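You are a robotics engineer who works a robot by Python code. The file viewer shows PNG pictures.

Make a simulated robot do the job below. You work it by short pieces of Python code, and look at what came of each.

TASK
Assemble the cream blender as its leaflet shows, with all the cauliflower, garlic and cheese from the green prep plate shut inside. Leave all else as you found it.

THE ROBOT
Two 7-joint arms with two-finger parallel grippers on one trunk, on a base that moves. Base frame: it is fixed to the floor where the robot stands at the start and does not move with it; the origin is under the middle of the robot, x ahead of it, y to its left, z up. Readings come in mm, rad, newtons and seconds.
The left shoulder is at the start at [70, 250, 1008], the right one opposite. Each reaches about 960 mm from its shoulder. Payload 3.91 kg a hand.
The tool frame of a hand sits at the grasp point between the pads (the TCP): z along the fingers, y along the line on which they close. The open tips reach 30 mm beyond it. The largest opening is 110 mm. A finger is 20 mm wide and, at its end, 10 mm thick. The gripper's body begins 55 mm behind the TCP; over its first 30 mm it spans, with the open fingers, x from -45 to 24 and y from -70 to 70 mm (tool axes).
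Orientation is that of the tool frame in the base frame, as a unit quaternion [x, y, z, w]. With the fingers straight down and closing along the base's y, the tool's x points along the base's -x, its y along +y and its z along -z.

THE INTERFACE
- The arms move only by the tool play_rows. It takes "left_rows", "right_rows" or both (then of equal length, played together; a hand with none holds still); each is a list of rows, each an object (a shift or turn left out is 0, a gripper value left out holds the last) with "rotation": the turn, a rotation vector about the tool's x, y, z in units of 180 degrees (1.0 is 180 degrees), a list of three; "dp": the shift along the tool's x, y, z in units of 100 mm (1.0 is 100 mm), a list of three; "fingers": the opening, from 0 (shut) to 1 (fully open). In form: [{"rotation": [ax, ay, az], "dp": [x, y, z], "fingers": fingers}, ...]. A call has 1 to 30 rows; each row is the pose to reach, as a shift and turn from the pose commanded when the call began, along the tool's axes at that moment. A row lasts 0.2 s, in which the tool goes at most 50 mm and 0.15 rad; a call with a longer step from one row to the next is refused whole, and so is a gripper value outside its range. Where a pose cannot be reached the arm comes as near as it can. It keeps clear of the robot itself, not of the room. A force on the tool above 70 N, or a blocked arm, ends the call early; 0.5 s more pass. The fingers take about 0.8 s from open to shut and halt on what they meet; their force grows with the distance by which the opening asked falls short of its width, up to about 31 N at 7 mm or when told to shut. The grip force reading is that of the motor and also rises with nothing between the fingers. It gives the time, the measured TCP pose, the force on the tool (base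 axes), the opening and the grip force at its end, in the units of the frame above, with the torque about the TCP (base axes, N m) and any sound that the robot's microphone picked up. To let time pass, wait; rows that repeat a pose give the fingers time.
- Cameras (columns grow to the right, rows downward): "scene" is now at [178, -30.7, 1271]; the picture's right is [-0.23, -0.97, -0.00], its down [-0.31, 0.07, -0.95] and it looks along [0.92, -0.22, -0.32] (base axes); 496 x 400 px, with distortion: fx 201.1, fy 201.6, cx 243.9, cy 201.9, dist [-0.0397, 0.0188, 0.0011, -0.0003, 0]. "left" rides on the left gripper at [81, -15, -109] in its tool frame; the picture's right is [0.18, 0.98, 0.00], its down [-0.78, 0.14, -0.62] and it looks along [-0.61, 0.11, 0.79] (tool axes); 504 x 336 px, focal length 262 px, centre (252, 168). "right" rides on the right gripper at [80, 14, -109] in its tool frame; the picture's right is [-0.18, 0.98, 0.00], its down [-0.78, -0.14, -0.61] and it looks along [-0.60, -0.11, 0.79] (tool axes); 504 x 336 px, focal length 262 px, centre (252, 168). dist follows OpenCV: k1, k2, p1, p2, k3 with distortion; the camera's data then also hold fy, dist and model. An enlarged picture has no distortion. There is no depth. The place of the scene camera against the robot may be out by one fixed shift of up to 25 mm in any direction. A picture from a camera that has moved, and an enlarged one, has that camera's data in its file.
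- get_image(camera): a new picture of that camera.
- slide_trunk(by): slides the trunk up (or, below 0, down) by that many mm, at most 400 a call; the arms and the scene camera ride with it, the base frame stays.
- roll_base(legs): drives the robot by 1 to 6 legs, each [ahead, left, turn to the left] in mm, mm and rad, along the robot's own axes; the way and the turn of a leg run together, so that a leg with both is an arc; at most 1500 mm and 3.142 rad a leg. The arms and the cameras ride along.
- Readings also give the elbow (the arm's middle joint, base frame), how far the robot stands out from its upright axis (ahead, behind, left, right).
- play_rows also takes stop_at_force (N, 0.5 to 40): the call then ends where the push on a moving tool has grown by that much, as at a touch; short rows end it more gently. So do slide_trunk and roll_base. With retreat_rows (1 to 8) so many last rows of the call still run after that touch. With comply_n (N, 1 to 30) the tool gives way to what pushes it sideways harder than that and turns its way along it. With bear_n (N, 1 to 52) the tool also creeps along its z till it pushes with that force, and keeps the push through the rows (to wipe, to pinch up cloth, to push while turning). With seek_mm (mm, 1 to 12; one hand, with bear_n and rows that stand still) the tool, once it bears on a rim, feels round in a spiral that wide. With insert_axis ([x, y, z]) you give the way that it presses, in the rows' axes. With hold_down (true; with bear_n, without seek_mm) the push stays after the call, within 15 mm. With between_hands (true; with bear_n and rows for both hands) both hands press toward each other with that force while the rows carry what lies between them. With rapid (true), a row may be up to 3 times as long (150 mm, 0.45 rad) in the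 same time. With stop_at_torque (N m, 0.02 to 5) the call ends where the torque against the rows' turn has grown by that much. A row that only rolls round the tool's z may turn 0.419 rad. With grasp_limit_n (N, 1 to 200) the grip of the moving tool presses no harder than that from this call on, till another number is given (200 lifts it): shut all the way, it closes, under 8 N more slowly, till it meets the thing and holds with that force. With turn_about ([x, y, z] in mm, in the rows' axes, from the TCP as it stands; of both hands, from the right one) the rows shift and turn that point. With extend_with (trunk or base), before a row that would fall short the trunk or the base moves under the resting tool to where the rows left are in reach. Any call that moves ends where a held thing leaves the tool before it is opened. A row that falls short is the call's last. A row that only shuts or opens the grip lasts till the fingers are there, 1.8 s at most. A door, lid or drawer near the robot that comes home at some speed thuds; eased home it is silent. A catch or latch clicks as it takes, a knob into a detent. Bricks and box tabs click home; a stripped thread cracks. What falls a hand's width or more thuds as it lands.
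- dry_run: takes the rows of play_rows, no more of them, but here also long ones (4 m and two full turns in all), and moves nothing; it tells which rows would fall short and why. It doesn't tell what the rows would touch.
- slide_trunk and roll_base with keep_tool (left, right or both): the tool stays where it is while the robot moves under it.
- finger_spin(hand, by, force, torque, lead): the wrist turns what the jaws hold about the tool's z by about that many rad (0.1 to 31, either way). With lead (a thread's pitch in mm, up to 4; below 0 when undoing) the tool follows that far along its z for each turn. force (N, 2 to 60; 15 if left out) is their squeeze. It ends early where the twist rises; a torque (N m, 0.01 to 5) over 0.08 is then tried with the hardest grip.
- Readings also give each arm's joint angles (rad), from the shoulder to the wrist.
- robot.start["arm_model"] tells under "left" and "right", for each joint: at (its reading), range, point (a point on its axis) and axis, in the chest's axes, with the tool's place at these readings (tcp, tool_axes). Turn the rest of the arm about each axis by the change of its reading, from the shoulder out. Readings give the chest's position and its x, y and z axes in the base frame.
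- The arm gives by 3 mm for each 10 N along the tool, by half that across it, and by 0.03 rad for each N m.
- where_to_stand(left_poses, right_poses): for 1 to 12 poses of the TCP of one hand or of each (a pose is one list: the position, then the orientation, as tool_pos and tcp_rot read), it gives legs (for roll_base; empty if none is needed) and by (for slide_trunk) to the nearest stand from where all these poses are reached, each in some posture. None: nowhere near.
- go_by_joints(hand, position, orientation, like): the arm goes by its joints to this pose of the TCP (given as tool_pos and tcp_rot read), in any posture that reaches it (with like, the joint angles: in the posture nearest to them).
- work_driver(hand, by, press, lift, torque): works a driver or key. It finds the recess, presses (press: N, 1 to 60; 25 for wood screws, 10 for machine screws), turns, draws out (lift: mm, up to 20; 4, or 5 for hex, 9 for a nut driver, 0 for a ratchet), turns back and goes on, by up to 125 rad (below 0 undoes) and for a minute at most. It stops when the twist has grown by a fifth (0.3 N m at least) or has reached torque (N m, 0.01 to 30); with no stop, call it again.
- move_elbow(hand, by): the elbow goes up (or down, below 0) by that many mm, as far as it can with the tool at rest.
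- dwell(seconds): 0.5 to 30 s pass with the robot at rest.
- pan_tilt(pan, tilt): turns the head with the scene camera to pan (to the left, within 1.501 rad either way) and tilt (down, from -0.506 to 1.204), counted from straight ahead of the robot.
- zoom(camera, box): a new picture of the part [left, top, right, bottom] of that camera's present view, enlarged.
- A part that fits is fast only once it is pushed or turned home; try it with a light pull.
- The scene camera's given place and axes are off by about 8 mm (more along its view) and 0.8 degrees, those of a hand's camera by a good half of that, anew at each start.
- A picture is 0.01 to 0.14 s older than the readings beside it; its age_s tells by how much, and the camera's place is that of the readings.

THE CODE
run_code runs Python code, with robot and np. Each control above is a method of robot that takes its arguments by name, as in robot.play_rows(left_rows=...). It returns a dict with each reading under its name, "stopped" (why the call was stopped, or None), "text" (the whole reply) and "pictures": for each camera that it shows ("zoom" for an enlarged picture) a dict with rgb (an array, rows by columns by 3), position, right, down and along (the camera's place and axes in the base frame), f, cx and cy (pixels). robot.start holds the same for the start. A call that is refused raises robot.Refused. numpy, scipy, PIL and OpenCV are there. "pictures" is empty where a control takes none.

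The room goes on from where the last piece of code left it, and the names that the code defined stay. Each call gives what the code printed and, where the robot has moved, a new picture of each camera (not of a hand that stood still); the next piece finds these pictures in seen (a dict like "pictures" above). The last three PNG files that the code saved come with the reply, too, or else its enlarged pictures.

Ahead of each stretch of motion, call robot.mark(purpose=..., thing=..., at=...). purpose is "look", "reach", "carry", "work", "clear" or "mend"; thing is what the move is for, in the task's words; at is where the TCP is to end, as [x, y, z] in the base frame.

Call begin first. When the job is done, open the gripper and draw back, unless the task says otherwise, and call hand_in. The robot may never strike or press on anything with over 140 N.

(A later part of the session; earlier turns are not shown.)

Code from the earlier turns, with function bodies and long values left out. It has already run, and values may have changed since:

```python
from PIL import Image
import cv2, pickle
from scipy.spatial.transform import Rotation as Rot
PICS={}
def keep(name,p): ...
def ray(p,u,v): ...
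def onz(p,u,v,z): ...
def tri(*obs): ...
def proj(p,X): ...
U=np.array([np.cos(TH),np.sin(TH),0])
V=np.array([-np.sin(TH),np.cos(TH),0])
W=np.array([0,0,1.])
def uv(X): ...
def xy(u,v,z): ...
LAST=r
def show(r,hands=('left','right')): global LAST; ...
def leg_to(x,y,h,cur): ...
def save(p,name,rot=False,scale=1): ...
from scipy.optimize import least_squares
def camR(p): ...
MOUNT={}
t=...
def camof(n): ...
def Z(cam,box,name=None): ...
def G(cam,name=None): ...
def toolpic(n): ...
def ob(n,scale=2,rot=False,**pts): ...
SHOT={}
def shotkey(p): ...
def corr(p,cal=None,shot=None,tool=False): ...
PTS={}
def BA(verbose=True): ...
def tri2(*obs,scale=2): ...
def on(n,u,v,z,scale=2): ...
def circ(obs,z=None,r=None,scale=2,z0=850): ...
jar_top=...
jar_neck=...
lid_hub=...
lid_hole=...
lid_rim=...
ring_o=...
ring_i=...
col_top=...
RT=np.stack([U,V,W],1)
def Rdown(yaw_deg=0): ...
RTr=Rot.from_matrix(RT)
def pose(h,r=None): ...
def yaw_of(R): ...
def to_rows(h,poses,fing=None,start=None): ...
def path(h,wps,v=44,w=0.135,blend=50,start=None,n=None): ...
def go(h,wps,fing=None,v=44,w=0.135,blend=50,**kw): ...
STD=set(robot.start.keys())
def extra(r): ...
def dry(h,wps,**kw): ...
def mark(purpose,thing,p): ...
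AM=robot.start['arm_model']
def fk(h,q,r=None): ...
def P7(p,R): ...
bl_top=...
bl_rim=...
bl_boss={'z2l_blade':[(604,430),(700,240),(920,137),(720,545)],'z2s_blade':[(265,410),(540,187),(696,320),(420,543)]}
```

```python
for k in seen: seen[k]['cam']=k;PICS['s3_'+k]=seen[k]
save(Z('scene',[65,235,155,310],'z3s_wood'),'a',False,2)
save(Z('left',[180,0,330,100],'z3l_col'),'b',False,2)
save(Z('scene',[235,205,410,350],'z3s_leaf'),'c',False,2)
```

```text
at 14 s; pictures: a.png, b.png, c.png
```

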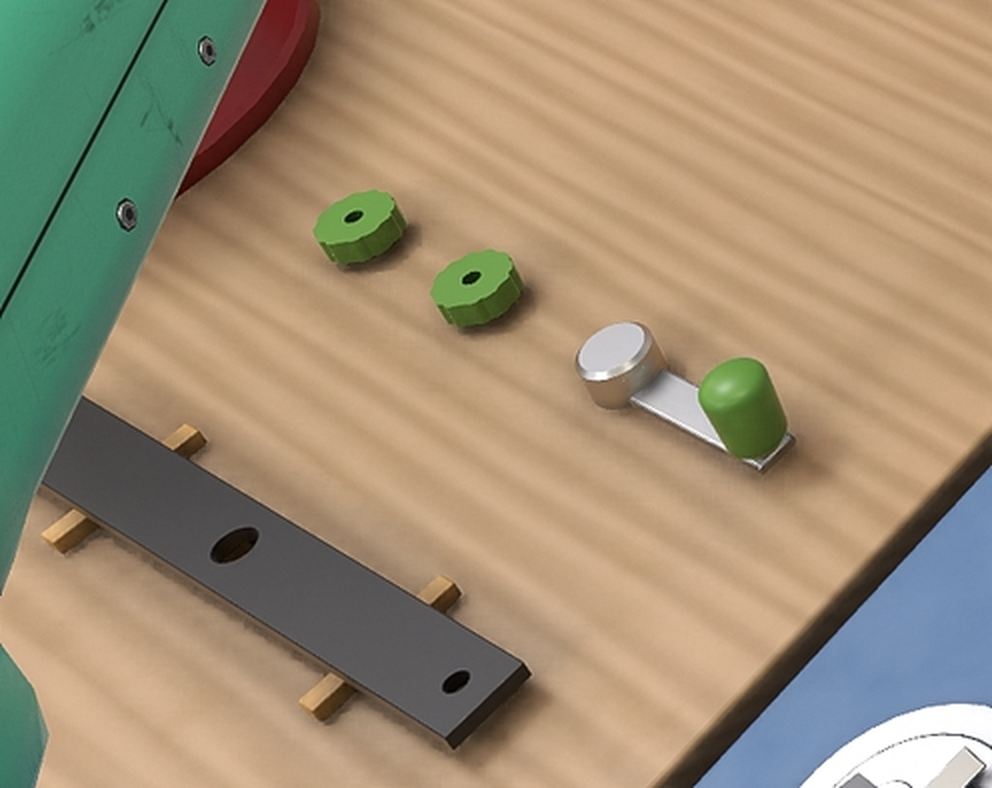

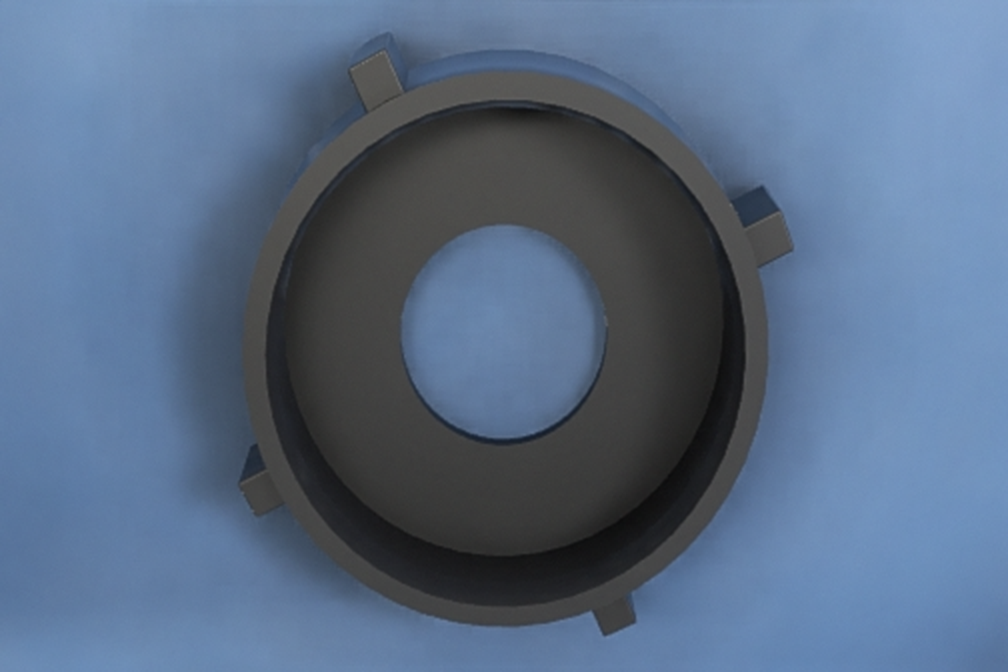

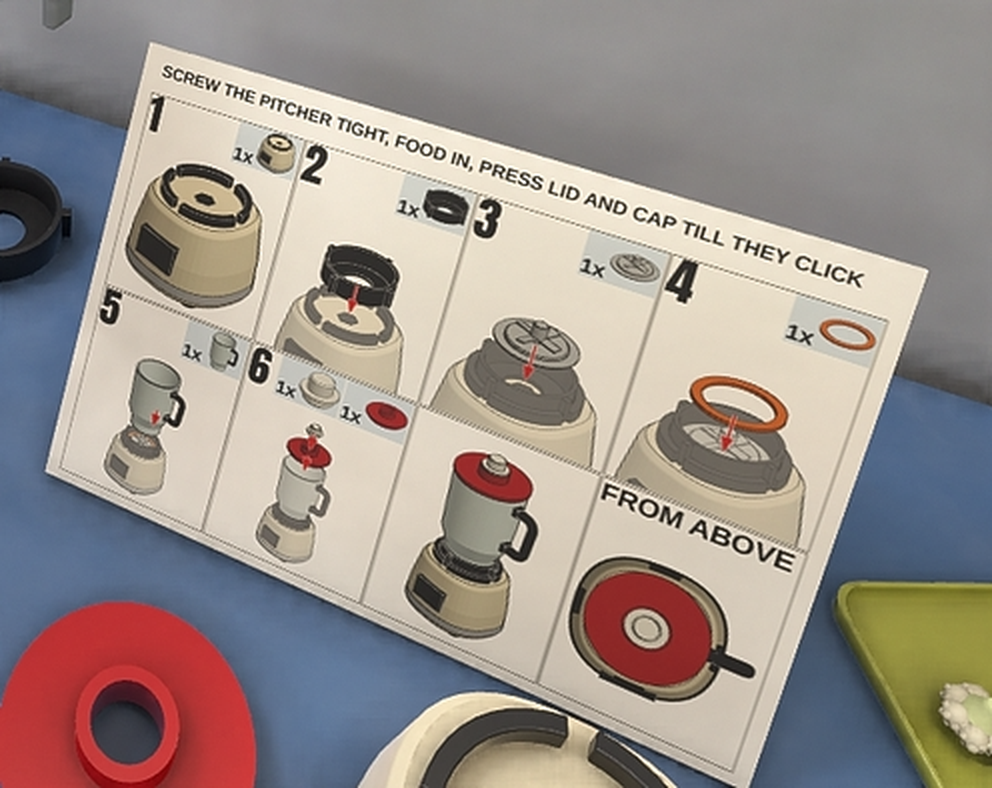

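```python
def ortho(n,z,u0,u1,v0,v1,s):
    us=np.arange(u1,u0,-s);vs=np.arange(v1,v0,-s);UU,VV=np.meshgrid(us,vs,indexing='ij')
    X=UU.reshape(-1,1)*U+VV.reshape(-1,1)*V+z*W;q=corr(n);px=proj(q,X)-0.5
    behind=((X-q['position'])@q['along'])<10;px[behind]=-100
    m=px.reshape(len(us),len(vs),2).astype(np.float32)
    return cv2.remap(q['rgb'],m[...,0],m[...,1],cv2.INTER_CUBIC)
ims=[ortho(n,810,330,1060,-1100,220,2) for n in ('s0_scene','s1','s2_left','s2_right','s3_left','s3_right')]
save(np.vstack([np.hstack(ims[i:i+2]) for i in (0,2,4)]),'a')
save(Z('left',[0,0,252,168],'z3l_behind'),'b',False,2)
save(Z('right',[330,0,504,116],'z3r_leaf'),'c',False,2)
```

```text
at 14 s; pictures: a.png, b.png, c.png
```

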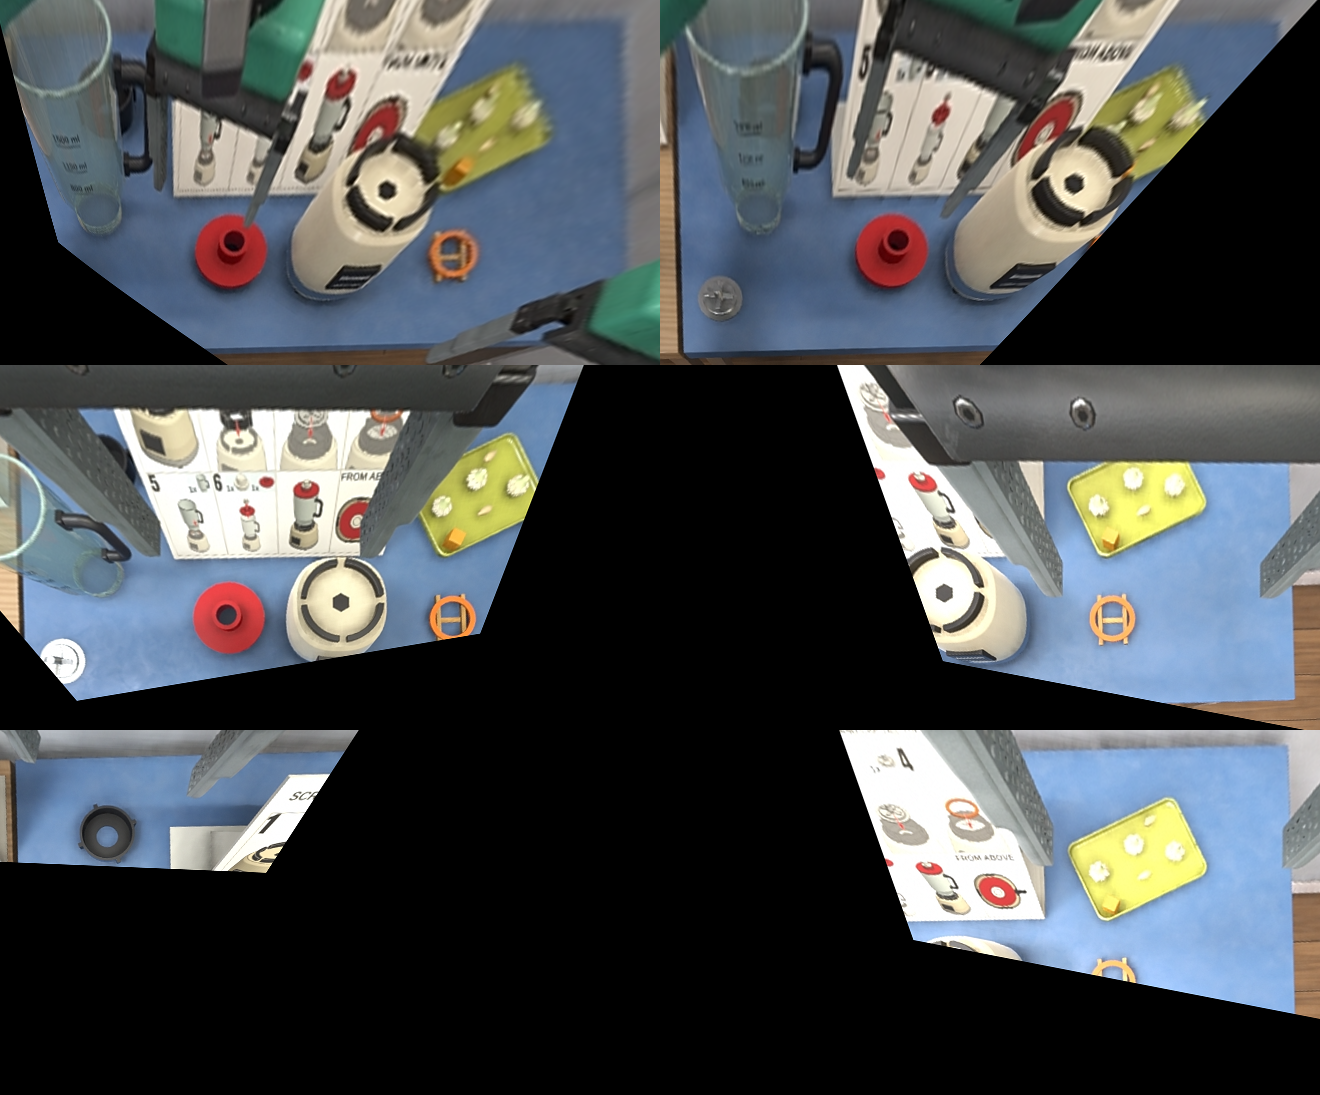

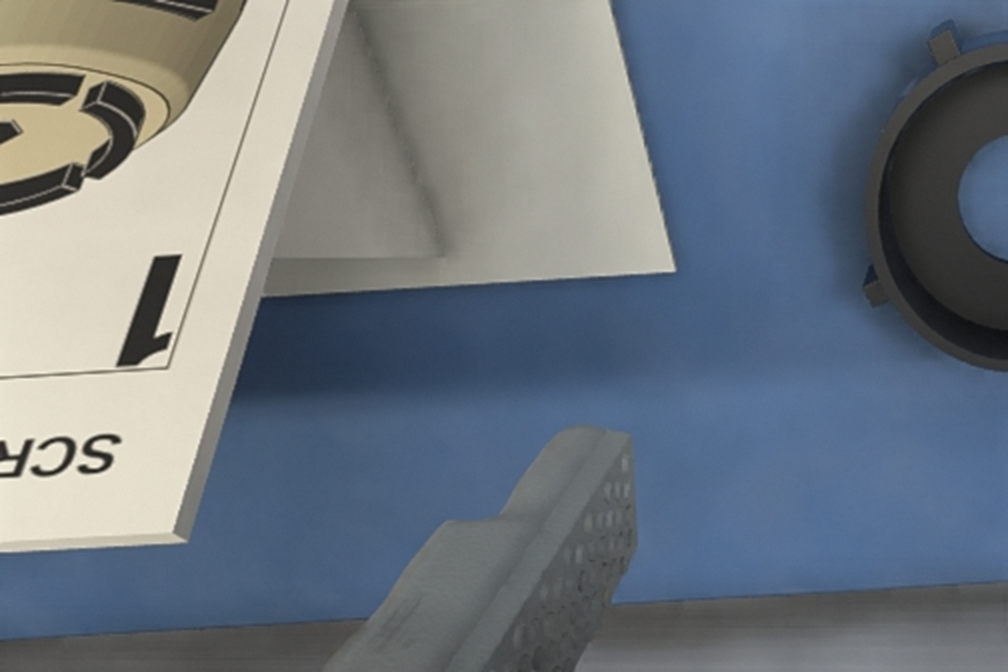

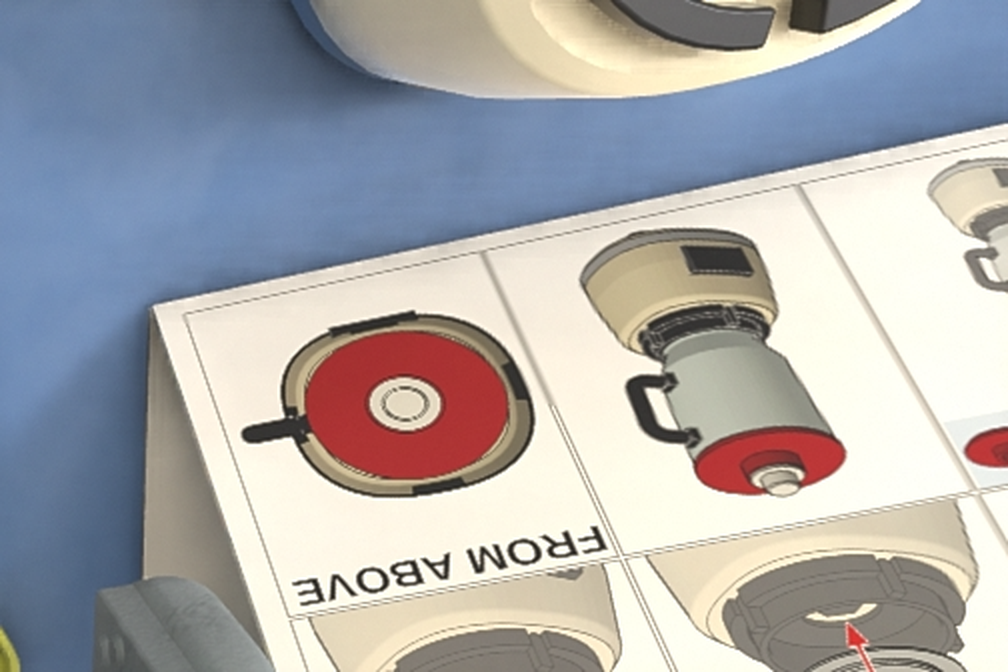

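```python
save(Z('scene',[210,228,255,264],'z3s_col'),'a',False,2)
save(Z('scene',[295,330,380,398],'z3s_base'),'b',False,2)
save(Z('scene',[155,225,250,301],'z3s_jar'),'c',False,2)
```

```text
at 14 s; pictures: a.png, b.png, c.png
```

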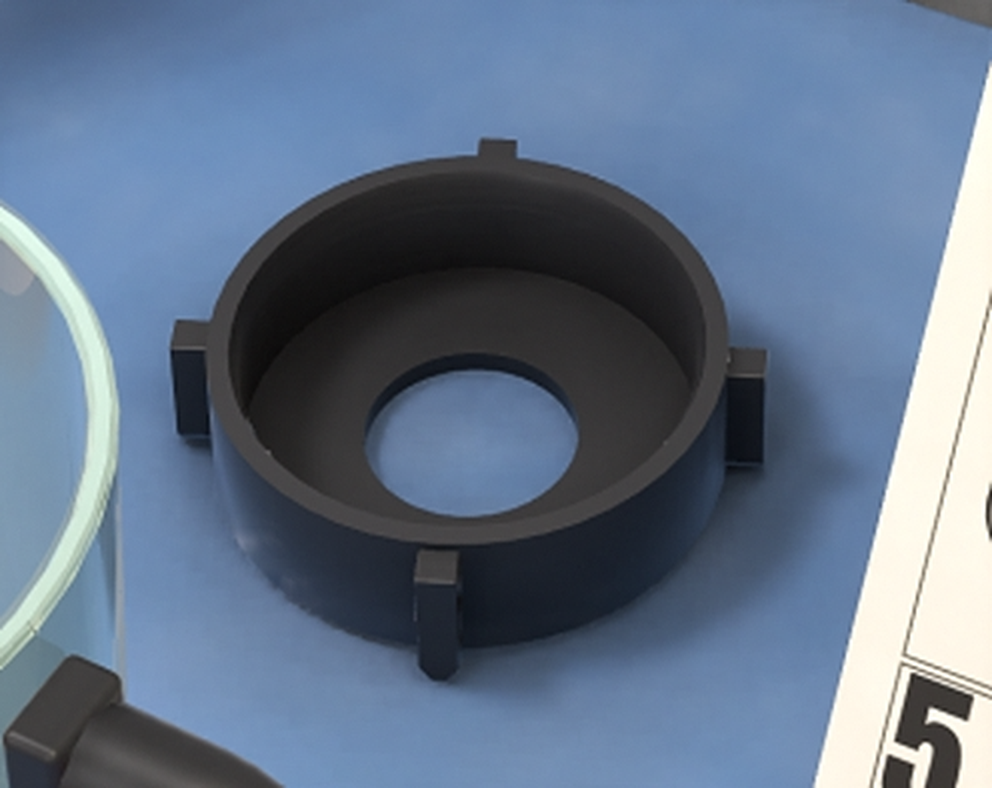

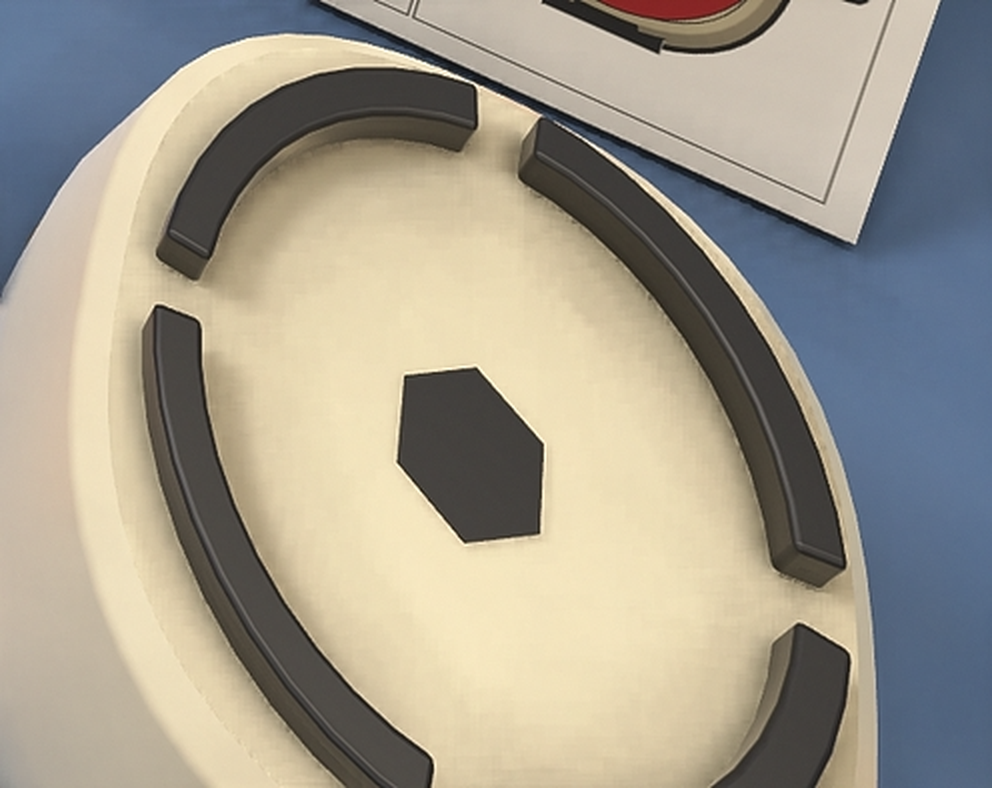

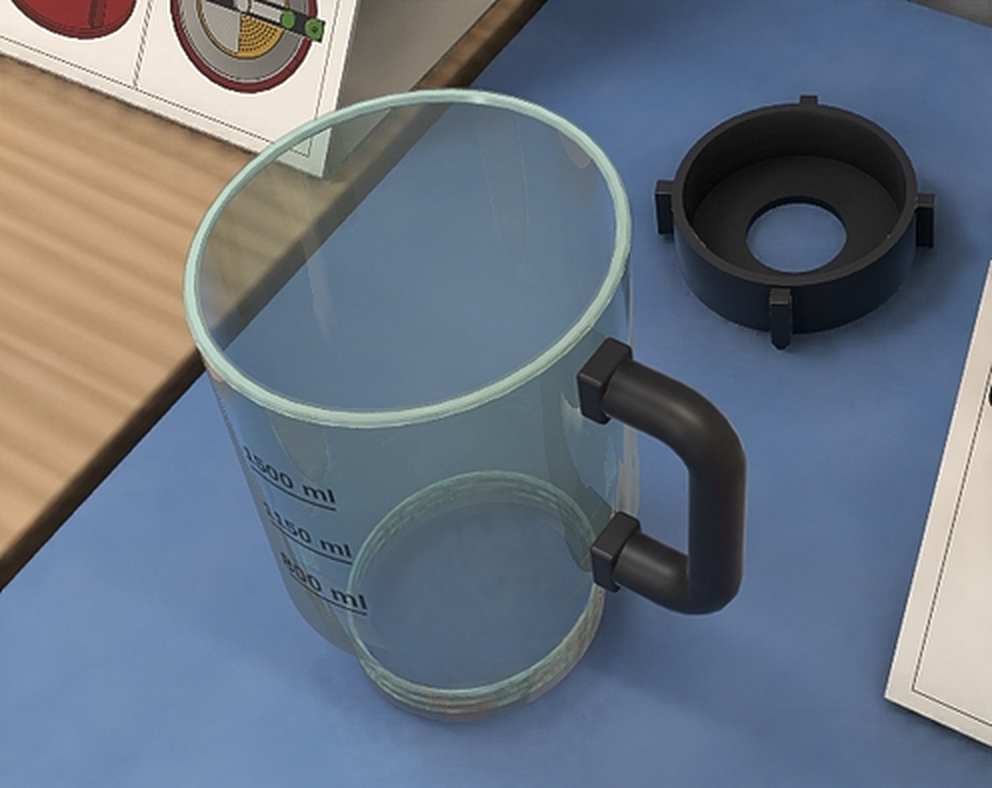

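```python
ob('z3l_col',kfr=(348,69),kfl=(386,49),klf=(782,211),klb=(794,249),kbl=(636,622),kbr=(603,636),krb=(256,516),krf=(239,484))
ob('z3s_col',kbl=(479,139),kbr=(517,140),krb=(767,349),krf=(767,376),kfl=(415,581),kfr=(457,584),klb=(175,320),klf=(171,349))
ob('z2s_col',kbl=(479,192),kbr=(513,192),krb=(763,355),krf=(763,375))
ob('z3s_leaf',TL=(150,42),TR=(928,269));ob('z2_leaf',TL=(141,31),TR=(968,210));ob('z3l_behind',TL=(172,533));ob('z0_leaf',1,TR=(367,29));ob('z1_leaf',1,TR=(469,48))
ob('z3s_base',leafR=(857,243),h0=(465,543),h5=(540,534),h4=(544,444),h3=(476,367),h2=(404,376),h1=(397,461));ob('z3r_leaf',leafR=(154,306));ob('z2l_f1',leafR=(398,140));ob('z3s_jar',leafL=(885,697))
sd=BA()
for n in PTS:
    if n[0] in 'kT' or n in('hc','leafL','leafR'): print(n,uv(PTS[n]),sd[n])
K=np.array([uv(PTS[n]) for n in ('kbl','kbr','klf','klb','kfl','kfr','krb','krf')]);kc=K.mean(0);print(kc,np.degrees(np.arctan2(*(K.reshape(4,2,3).mean(1)-kc)[:,1::-1].T)),np.linalg.norm(K-kc,axis=1))
co={'z3l_col':[(244,355),(290,195),(400,95),(510,71),(640,112),(740,220),(768,340),(715,515),(600,610),(510,627),(380,595),(275,485)],'z3s_col':[(207,370),(260,245),(480,155),(650,210),(729,335),(660,475),(450,544),(270,485)]}
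ci={'z3l_col':[(265,355),(510,100),(745,340),(510,606)],'z3s_col':[(229,365),(706,335),(450,523)]}
ch={'z3l_col':[(401,330),(505,224),(607,325),(505,445)],'z3s_col':[(480,353),(400,377),(550,378)]}
print(circ(co),circ(ci),circ(ch))
jar_top['z3s_jar']=[(184,295),(230,180),(450,88),(580,128),(632,225),(560,360),(360,427),(225,378)]
print(circ(jar_top,z0=990))
print({k:(v[:3],np.round(np.degrees(v[3:]),2).tolist()) for k,v in SHOT.items()})
```

```text
cost 27.650642936265207 306 fing [-0.3 -0.  -0.1]
left [-0.5 -1.7 -2.2] [-0.21, -0.04, 0.53] sd [0.4 0.6 1.3] [0.13, 0.13, 0.1]
right [0.3 1.6 4.6] [0.19, -0.41, -0.05] sd [0.6 0.6 1.3] [0.16, 0.17, 0.08]
scene [-2.1 -0.9 22.5] [-0.32, -0.37, -1.25] sd [2.9 5.1 3.3] [0.12, 0.1, 0.11]
shift [ -9.1   1.2 -16.5]
[('z3s_col', np.float64(1.7)), ('z2l_f1', np.float64(3.0)), ('z2r_f2', np.float64(1.9))]
hc [ 546.  -435.8  923.3] [1.  0.7 1.6]
leafL [ 677.1 -125.7  802.5] [1.4 1.  2. ]
TL [ 827.4 -123.4 1063. ] [1.1 0.7 1.5]
TR [ 833.3 -543.3 1064.1] [2.2 0.8 1.8]
kbl [903.   33.1 828.9] [1.4 1.2 2.4]
kbr [905.7  25.8 829.5] [1.4 1.2 2.4]
kfl [793.7 -13.6 827.7] [1.1 0.9 2.1]
kfr [796.6 -20.8 827.6] [1.1 0.9 2.1]
klb [829.9  62.6 828.4] [1.2 1.2 2.5]
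klf [823.3  60.  827.4] [1.2 1.1 2.5]
krb [876.7 -47.2 828.5] [1.3 1.  2.1]
krf [870.  -50.  828.5] [1.3 0.9 2.1]
leafR [ 684.6 -546.6  802.9] [1.9 0.8 2.8]
[849.9   6.2 828.3] [  23.1  112.9 -156.8  -66.8] [59.5 59.2 60.  59.8 59.5 59.7 59.8 59.8]
(array([850.3,   6.3, 829.8,  52.4]), 0.34) (array([849.8,   6.2, 831.1,  47.7]), 0.11) (array([839.4,   4.9, 849.6,  19.7]), 3.88)
(array([643.2,  22.6, 993.2,  68.8]), 0.96)
{('left', np.float64(419.1), np.float64(24.1), np.float64(1109.6)): (array([ 0.2, -0.1, -0. ]), [0.01, 0.02, -0.0]), ('left', np.float64(515.5), np.float64(-163.2), np.float64(1311.2)): (array([0. , 0. , 0.1]), [-0.02, -0.01, 0.03]), ('left', np.float64(694.9), np.float64(294.6), np.float64(1198.9)): (array([-0.1,  0.3, -0.1]), [-0.01, -0.0, -0.02]), ('right', np.float64(599.4), np.float64(-536.3), np.float64(1304.8)): (array([-0.1,  0.2,  0.3]), [-0.01, -0.02, 0.01]), ('right', np.float64(741.1), np.float64(-481.5), np.float64(1384.6)): (array([-0.1, -0.2, -0.1]), [0.03, -0.01, -0.01]), ('scene', np.float64(160.4), np.float64(49.6), np.float64(1237.3)): (array([ 0.4,  0.1, -0.1]), [-0.03, 0.06, 0.0]), ('scene', np.float64(178.0), np.float64(-30.7), np.float64(1271.0)): (array([ 0.2, -0. ,  0.1]), [0.0, 0.03, -0.01]), ('scene', np.float64(267.5), np.float64(-236.6), np.float64(1435.5)): (array([-0.3,  0. ,  0.1]), [0.01, -0.02, -0.01]), ('scene', np.float64(408.8), np.float64(-179.9), np.float64(1513.6)): (array([-0.2, -0.1,  0.1]), [0.01, -0.08, 0.01])}
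at 14 s; pictures: none, as the robot has not moved
```

```python
mark('reach','collar',(850,6.2,846))
r=go('left',[((850,6.2,1000),None),((850,6.2,872),Rdown(-16))])
print(fk('left',LAST['left_joint angles'])[0])
def overlay(n,circles,name,scale=2,pts=()):
    q=corr(n);im=cv2.resize(q['rgb'],None,fx=scale,fy=scale,interpolation=cv2.INTER_CUBIC).copy()
    for (u,v,z,rr) in circles:
        a=np.linspace(0,2*np.pi,73);P=proj(q,[xy(u+rr*np.cos(t),v+rr*np.sin(t),z) for t in a])*scale-0.5
        for x,y in P:
            if abs(x)<5000 and abs(y)<5000: cv2.circle(im,(int(round(x)),int(round(y))),1,(0,255,0),-1)
    for p in pts:
        x,y=proj(q,xy(*p))[0]*scale-0.5;cv2.drawMarker(im,(int(round(x)),int(round(y))),(255,0,255),cv2.MARKER_CROSS,9,1)
    Image.fromarray(im).save(name+'.png')
Z('left',[100,40,400,240],'z4l_col')
overlay('z4l_col',[(850,6.2,830,52.2),(850,6.2,830,47.7)],'a',pts=K)
```

```text
t 16.2 stopped=None
 left uvz [847.1   5.7 874.3] F(uvz) [0.7 0.2 0.1] T [0.03, -0.02, -0.01] gap 110.0 grip 0.0 q [1.24, 0.74, -1.58, 1.11, 1.44, -1.25, 0.13]
    left joints allow a turn about the tool's z of : [3.142, -2.793]
[[ 218.6 -197.3 1285.9]
 [ 219.3 -121.7 1285.9]
 [ 304.1  -42.1 1256.6]
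 [ 514.5  129.  1183.8]
 [ 625.   102.7 1144.7]
 [ 844.4    7.6 1066.7]
 [ 844.5    7.6 1011.7]
 [ 844.5    7.6  876.7]]
at 16 s; pictures: scene, left, a.png
```

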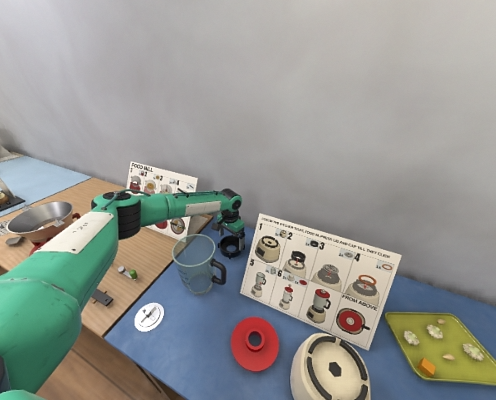

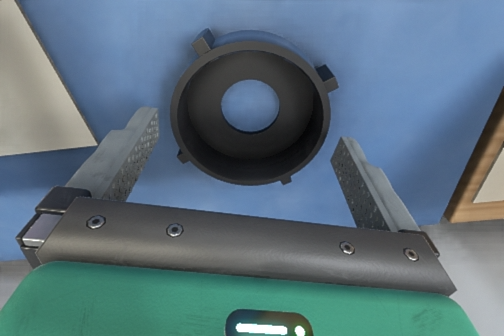

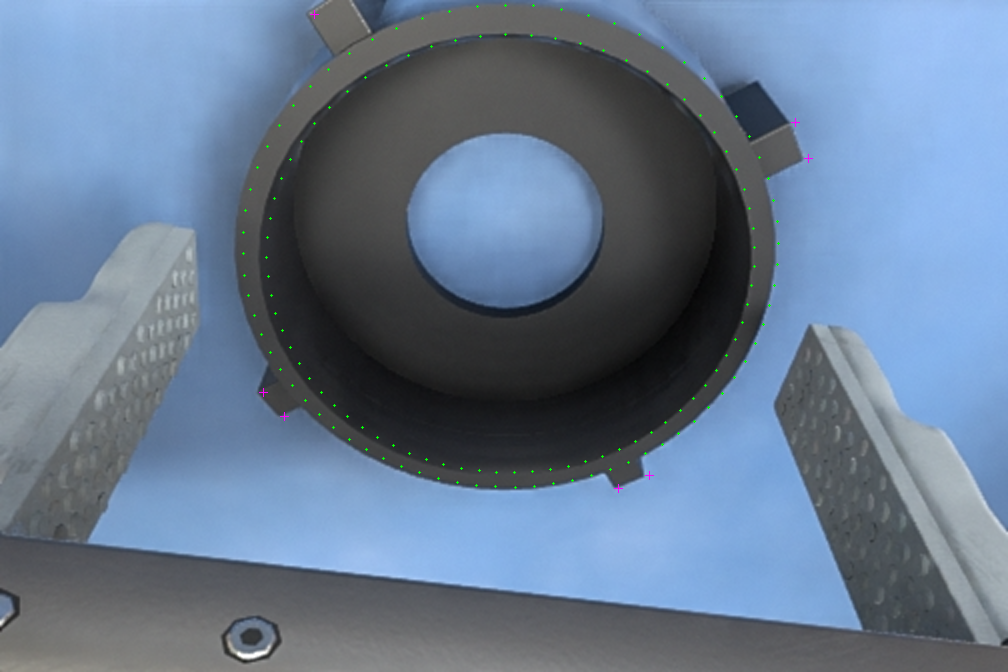

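```python
ob('z4l_col',kfr=(306,14),klf=(791,122),klb=(804,160),kbl=(645,476),kbr=(613,490),krb=(279,418),krf=(257,394))
sd=BA()
K=np.array([uv(PTS[n]) for n in ('kbl','kbr','klf','klb','kfl','kfr','krb','krf')]);kc=K.mean(0);print(kc,np.linalg.norm(K-kc,axis=1),uv(PTS['hc']))
co['z4l_col']=[(235,250),(270,125),(400,21),(510,4),(650,40),(776,245),(735,375),(510,490),(370,455)]
print(circ(co));c4=circ({'z4l_col':co['z4l_col']},r=52.2)[0];print(c4)
p,R=pose('left');print(p,yaw_of(R),R.apply([0,0,1])*100)
assert np.linalg.norm(c4[:2]-[850,6])<2
r=go('left',[((c4[0],c4[1],866),Rdown(-16)),((c4[0],c4[1],846),Rdown(-16))],v=8,blend=3,stop_at_force=8)
if not r['stopped']:
    r=show(robot.play_rows(left_rows=[{'fingers':0.85}]),('left',))
```

```text
cost 29.073350296400246 326 fing [-0.3 -0.  -0.1]
left [-0.3 -1.7 -2.2] [-0.21, -0.08, 0.52] sd [0.4 0.5 1.3] [0.11, 0.11, 0.1]
right [0.3 1.6 4.5] [0.17, -0.41, -0.05] sd [0.5 0.6 1.3] [0.15, 0.17, 0.08]
scene [-2.4 -0.8 22.5] [-0.31, -0.33, -1.26] sd [2.9 5.1 3.2] [0.1, 0.09, 0.11]
shift [ -9.    1.2 -16.5]
[('z3s_col', np.float64(1.8)), ('z2l_f1', np.float64(3.0)), ('z2r_f2', np.float64(1.8))]
[849.4   5.5 829.3] [59.5 58.9 59.9 59.7 59.4 59.6 59.7 59.7] [ 546.1 -435.9  923.5]
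(array([849.7,   5.6, 830.9,  52.3]), 0.31)
[849.3   5.7 831.4  52.2]
[847.1   5.7 874.3] -15.807968647919628 [  -0.2    0.1 -100. ]
t 17.8 stopped=None
 left uvz [850.4   6.2 843.8] F(uvz) [0.3 0.2 0.7] T [0.02, 0.03, 0.01] gap 110.0 grip 0.1 q [1.19, 0.7, -1.57, 1.04, 1.44, -1.22, 0.1]
    left joints allow a turn about the tool's z of : [2.967, -2.967]
t 18.4 stopped=None
 left uvz [848.8   5.8 845. ] F(uvz) [ 0.7 -0.7  0.5] T [-0.01, 0.0, 0.0] gap 103.5 grip 30.1 q [1.19, 0.7, -1.57, 1.05, 1.43, -1.21, 0.1]
at 18 s; pictures: scene, left
```

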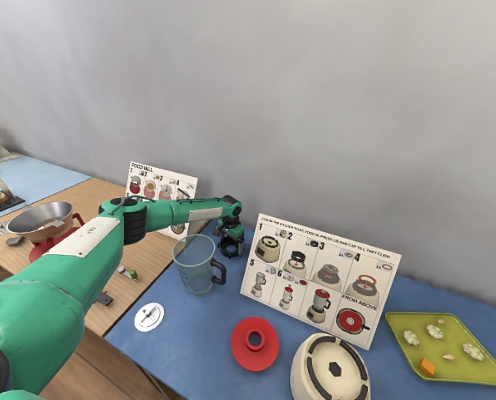

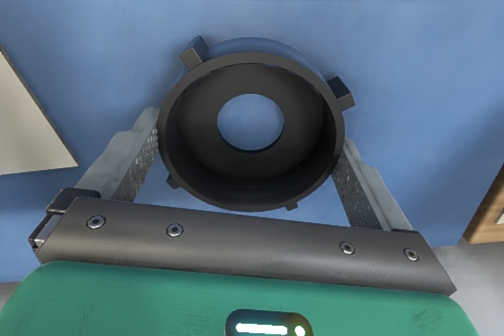

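```python
def meas(h,r=None):
    r=r or LAST
    return uv(r[h+'_tool_pos']),RTr.inv()*Rot.from_quat(r[h+'_tcp_rot'])
def campose(p):
    t,Rm=MOUNT[p['cam']];R=camR(p)@Rm.T
    return uv(p['position']-R@t),RTr.inv()*Rot.from_matrix(R)
EST={h:meas(h) for h in ('left','right')}
def pose(h,r=None): return EST[h]
def resync():
    for h in EST: EST[h]=meas(h)
LOG=[]
def play(h,ps,fing=None,quiet=False,**kw):
    r=robot.play_rows(**{h+'_rows':to_rows(h,ps,fing)},**kw)
    global LAST
    LAST=r
    if not quiet or r['stopped']: show(r,(h,));extra(r)
    m=meas(h,r);p,R=ps[-1];p=np.array(p,float)
    if r['stopped'] or any(k in kw for k in ('bear_n','comply_n','extend_with')) or np.linalg.norm(m[0]-p)>12: EST[h]=m
    else:
        a=0.35 if np.linalg.norm(r[h+'_wrist_force'])<3 else 0
        EST[h]=(p+a*(m[0]-p),Rot.from_rotvec(a*(m[1]*R.inv()).as_rotvec())*R)
    c=None
    if h in r['pictures']:
        r['pictures'][h]['cam']=h;c=campose(r['pictures'][h])
    LOG.append((h,(p,R),m,c))
    return r
def go(h,wps,fing=None,v=44,w=0.135,blend=50,**kw):
    ps=path(h,wps,v,w,blend)
    for i in range(0,len(ps),30):
        r=play(h,ps[i:i+30],fing,**kw)
        if r['stopped']: break
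    return r
def grip(h,mm,**kw): return play(h,[EST[h]],mm,**kw)
def extra(r):
    for k in r:
        if k not in STD and 'joints allow' not in k: print('   ',k,':',r[k])
def cmp(h):
    c=campose(G(h));m=meas(h);e=EST[h]
    for nm,(p,R) in (('est',e),('meas',m),('cam',c)): print(nm,p,'yaw %.2f'%yaw_of(R),'z axis mrad',R.apply([0,0,1])[:2]*1000)
cmp('left')
BC=uv(PTS['hc'])
mark('carry','collar',(BC[0],BC[1],969.5))
r=go('left',[((849,5.7,900),Rdown(-16)),((835,5,1080),None),((700,-60,1095),None),((560,-380,1060),None),((BC[0],BC[1],1020),Rdown(-37.6)),((BC[0],BC[1],990),Rdown(-37.6))])
cmp('left')
Z('left',[100,10,400,210],'z5l_col')
p=campose(PICS['z5l_col'])[0]
overlay('z5l_col',[(BC[0],BC[1],936,54.1),(BC[0],BC[1],936,62.5),(p[0],p[1],p[2]-14,52.2)],'a',pts=[uv(PTS['h%d'%i]) for i in range(6)])
```

```text
est [848.8   5.8 845. ] yaw -16.15 z axis mrad [0.7 1.9]
meas [848.8   5.8 845. ] yaw -16.15 z axis mrad [0.7 1.9]
cam [850.2   4.8 843.6] yaw -16.08 z axis mrad [2.5 1.8]
t 22.7 stopped=None
 left uvz [ 549.5 -433.7  989.9] F(uvz) [-0.5  0.2 -0.7] T [-0.03, 0.0, 0.0] gap 103.5 grip 29.6 q [1.37, 0.2, -1.67, 1.96, 1.33, -1.52, 1.14]
est [ 547.3 -435.1  990. ] yaw -37.53 z axis mrad [-0.4 -0.6]
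meas [ 549.5 -433.7  989.9] yaw -37.39 z axis mrad [-1.  -1.7]
cam [ 548.2 -436.   990.1] yaw -37.56 z axis mrad [-0.7 -2.6]
at 23 s; pictures: scene, left, a.png
```

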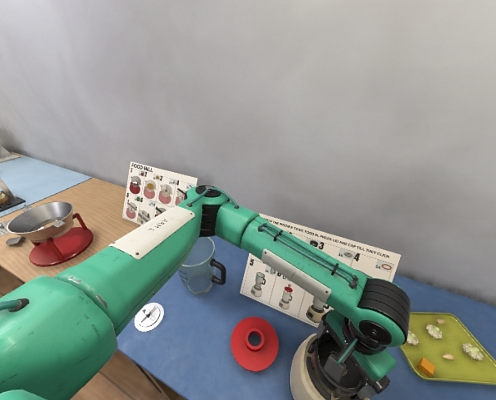

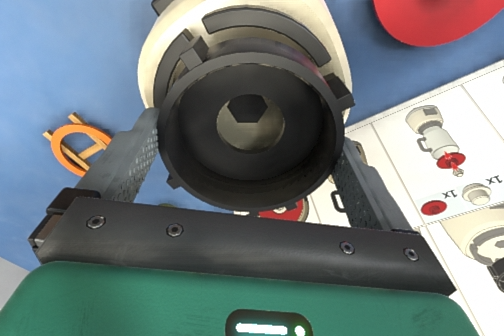

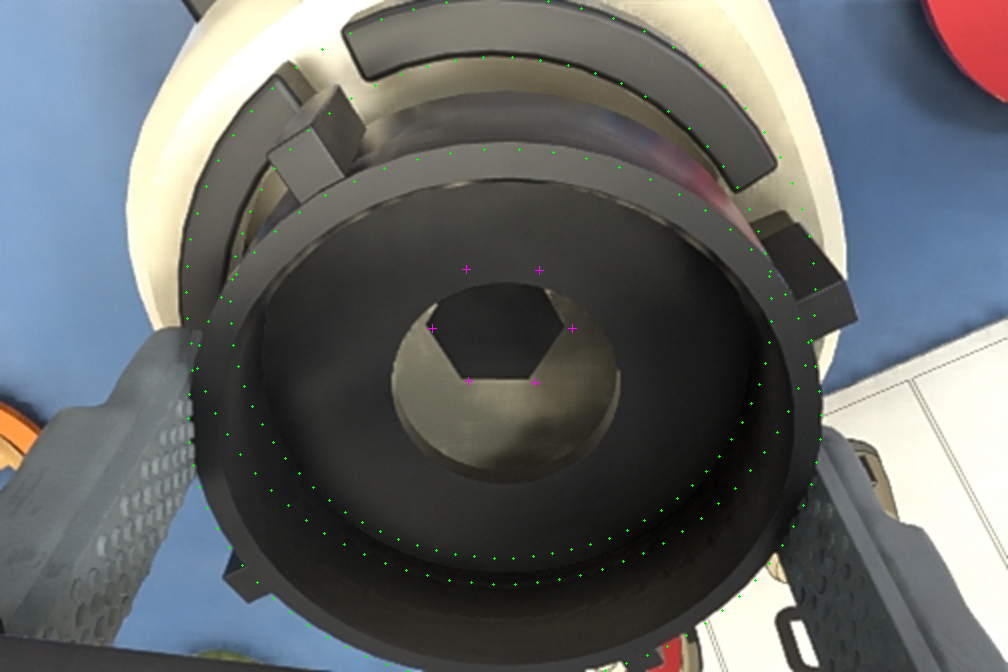

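```python
hx=[on('z5l_col',*q,923.5) for q in [(425,325),(462,378),(530,379),(565,326)]]
off=np.mean([a-uv(PTS[n]) for a,n in zip(hx,('h5','h4','h3','h2'))],0);print('hex offset',off)
sock=BC+off
for q in [(342,35),(365,80),(737,190),(777,166),(274,74)]:
    d=on('z5l_col',*q,936)-sock;print(q,round(np.hypot(d[0],d[1]),1),round(np.degrees(np.arctan2(d[1],d[0])),1))
cc=circ({'z5l_col':[(510,142),(350,172),(220,300),(192,410),(230,545),(320,630),(700,628),(790,530),(822,410),(790,300),(690,190)]},r=52.2,z0=975);print(cc);cc=cc[0]
for q in [(269,155),(312,125),(846,280),(857,320),(249,602),(223,576)]:
    d=on('z5l_col',*q,cc[2]-2)-cc;print(q,round(np.hypot(d[0],d[1]),1),round(np.degrees(np.arctan2(d[1],d[0])),1))
d=(sock-cc[:3])[:2];print('shift',d)
p,R=pose('left');t=p[:2]+d
if np.linalg.norm(d)<4:
    r=go('left',[((t[0],t[1],984),R),((t[0],t[1],966),R)],v=6,blend=2,stop_at_force=6)
    cmp('left')
```

```text
hex offset [-1.4 -0.9  0. ]
(342, 35) 61.5 175.4
(365, 80) 54.2 175.2
(737, 190) 54.4 98.1
(777, 166) 62.1 97.7
(274, 74) 62.4 -172.2
(array([ 547.6, -435.5,  976. ,   52.2]), 0.38)
Traceback (most recent call last):
  File "code25", line 9, in <module>
    d=on('z5l_col',*q,cc[2]-2)-cc;print(q,round(np.hypot(d[0],d[1]),1),round(np.degrees(np.arctan2(d[1],d[0])),1))
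      ~~~~~~~~~~~~~~~~~~~~~~~~^~~
ValueError: operands could not be broadcast together with shapes (3,) (4,)
at 23 s; pictures: none, as the robot has not moved
```

```python
for q in [(269,155),(312,125),(846,280),(857,320),(249,602),(223,576)]:
    d=on('z5l_col',*q,cc[2]-2)-cc[:3];print(q,round(np.hypot(d[0],d[1]),1),round(np.degrees(np.arctan2(d[1],d[0])),1))
d=(sock-cc[:3])[:2];print('shift',d)
p,R=pose('left');t=p[:2]+d
if np.linalg.norm(d)<4:
    r=go('left',[((t[0],t[1],985),R),((t[0],t[1],966),R)],v=5,blend=2,stop_at_force=6)
    cmp('left')
save(Z('left',[100,10,400,210],'z6l_col'),'a',False,2)
```

```text
(269, 155) 59.5 -175.3
(312, 125) 59.7 177.6
(846, 280) 59.8 95.3
(857, 320) 59.4 88.5
(249, 602) 59.1 -85.1
(223, 576) 59.0 -92.5
shift [-2.9 -1.3]
t 24.8 stopped=stopped in row 7 (left hand): the force on the tool changed by as much as was asked; the commanded pose now lies on the row's line, as far along as the tool got
 left uvz [ 545.7 -436.7  968.9] F(uvz) [ 0.2  2.7 -0.6] T [0.07, 0.01, 0.04] gap 103.5 grip 29.9 q [1.34, 0.19, -1.7, 1.95, 1.29, -1.5, 1.14]
    stopped in row 7 (left hand) : the force on the tool changed by as much as was asked; the commanded pose now lies on the row's line, as far along as the tool got
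est [ 545.7 -436.7  968.9] yaw -37.52 z axis mrad [2.7 0.7]
meas [ 545.7 -436.7  968.9] yaw -37.52 z axis mrad [2.7 0.7]
cam [ 545.6 -436.7  969.3] yaw -37.56 z axis mrad [1.1 1. ]
at 25 s; pictures: scene, left, a.png
```

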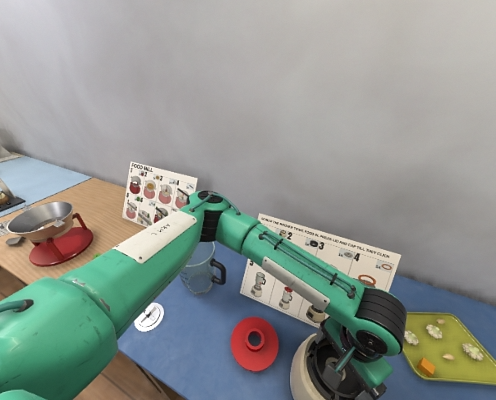

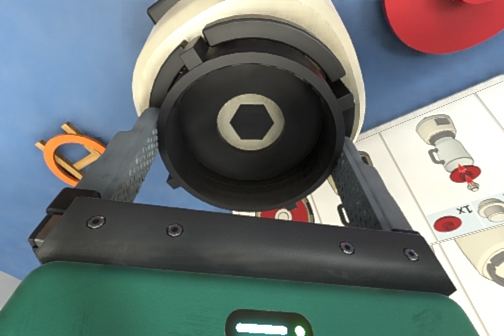

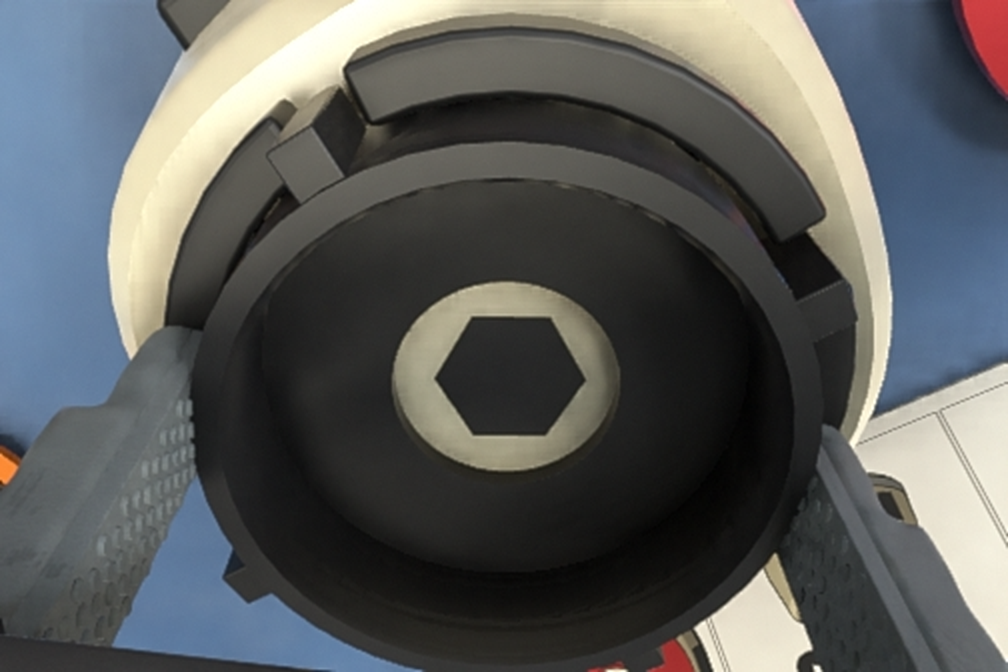

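```python
mark('clear','collar',(546,-436,1020))
grip('left',110)
p,R=pose('left')
mark('reach','blade',(469.3,102,847))
ps=path('left',[((p[0],p[1],1040),R),((470,-200,1045),None),((455,95,1010),None),((469.3,102,930),Rdown(-20)),((469.3,102,885),Rdown(-20))],blend=[30,60,60,20])
r=play('left',ps,[110]*4+[45]*(len(ps)-4))
r=robot.pan_tilt(pan=0.0,tilt=0.92);LAST=r
cmp('left')
save(Z('left',[160,30,340,150],'z7l_blade'),'a',False,2)
G('scene','s7')
u,v=proj(corr('s7'),PTS['hc'])[0]
save(Z('scene',[u-40,v-32,u+40,v+32],'z7s_base'),'b',False,2)
```

```text
t 25.8 stopped=None
 left uvz [ 545.6 -436.6  968.5] F(uvz) [ 0.3 -0.4  0.2] T [0.0, 0.02, -0.01] gap 110.3 grip 0.0 q [1.34, 0.19, -1.7, 1.95, 1.29, -1.5, 1.14]
    left_mean force : [-0.19, 0.15, 0.11]
    right_mean force : [0.02, -0.08, 0.07]
t 27.8 stopped=None
 left uvz [ 476.9 -219.1 1043.6] F(uvz) [-0.   0.2  0.1] T [0.01, 0.03, -0.02] gap 44.6 grip 0.0 q [1.41, 0.81, -1.61, 2.52, 1.38, -1.57, 1.17]
    left hand out of reach, approached as far as the arm can : row 8 (row 8: joint 4 at its end (1 is at the shoulder); short by 33.0 mm and 0.017 rad)
est [ 476.9 -219.1 1043.6] yaw -31.06 z axis mrad [-2.7  3.6]
meas [ 476.7 -218.1 1044.1] yaw -31.06 z axis mrad [-1.8  0.9]
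cam [ 476.  -220.  1044.1] yaw -31.06 z axis mrad [-1.4  2.3]
at 29 s; pictures: scene, left, a.png, b.png
```

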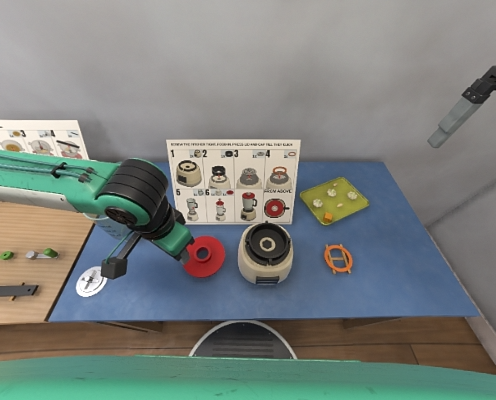

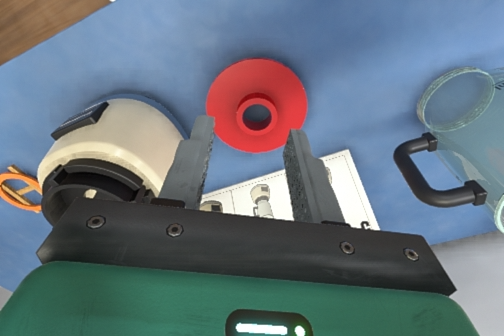

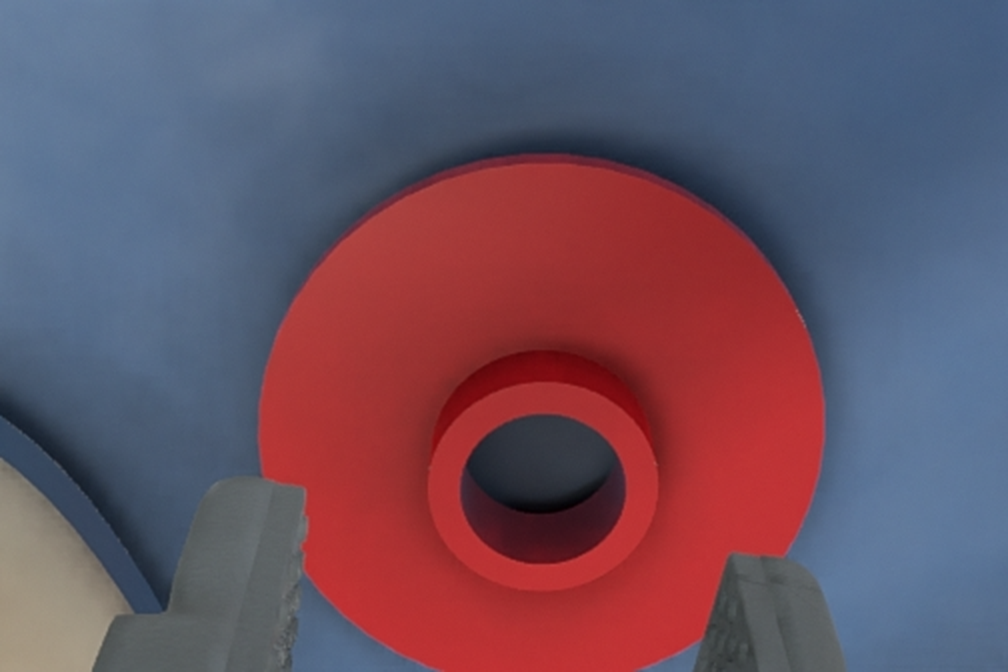

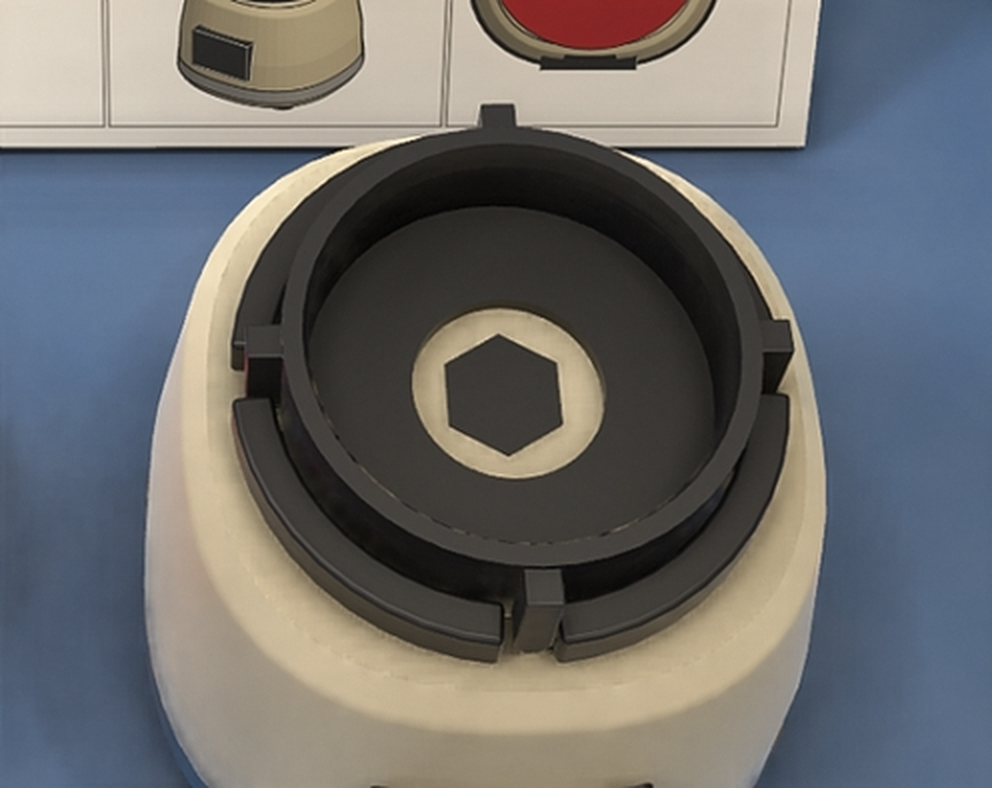

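```python
PICS['z7l_lid']=PICS['z7l_blade']
save(Z('left',[340,55,504,235],'z7l_jar'),'b',False,2)
ob('z7s_base',h3=(498,333),h2=(444,364),h1=(449,426),h0=(508,457),h5=(563,423),h4=(557,362),leafR=(806,146))
def shoulder(h): return fk(h,LAST[h+'_joint angles'])[0][1]
def check(h,ps):
    s=shoulder(h);d=[np.linalg.norm(p-190*R.apply([0,0,1])-s) for p,R in ps]
    k=int(np.ceil(len(ps)/30));sub=ps[::-1][::k][::-1]
    t=robot.dry_run(**{h+'_rows':to_rows(h,sub)})['text']
    ok=t.startswith('every row')
    print('  rows',len(ps),'wrist dist %.0f..%.0f'%(min(d),max(d)),'' if ok else t)
    return ok
def go(h,wps,fing=None,v=44,w=0.135,blend=50,fing_from=0,**kw):
    ps=path(h,wps,v,w,blend)
    if not check(h,ps): raise Exception('not in reach')
    F=[None if i<fing_from else fing for i in range(len(ps))]
    for i in range(0,len(ps),30):
        r=play(h,ps[i:i+30],F[i:i+30],**kw)
        if r['stopped']: break
    return r
mark('reach','blade',(469.3,102,847))
r=go('left',[((495,-170,950),None),((470,60,920),None),((469.3,102,885),Rdown(-25))],blend=[40,25])
cmp('left')
save(Z('left',[160,30,340,150],'z8l_blade'),'a',False,2)
```

```text
rows 11 wrist dist 285..397 
t 32.4 stopped=None
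 left uvz [471.8 103.8 883. ] F(uvz) [0.1 1.6 0. ] T [-0.01, 0.01, -0.01] gap 44.6 grip 0.1 q [1.1, 1.63, -1.8, 2.16, 1.16, -0.99, 0.22]
est [470.2 102.6 884.3] yaw -24.99 z axis mrad [ 1.1 -2.8]
meas [471.8 103.8 883. ] yaw -24.98 z axis mrad [ 3.1 -7.9]
cam [471.9 101.6 883.3] yaw -25.09 z axis mrad [-0.5 -6.6]
at 32 s; pictures: scene, left, b.png, a.png
```

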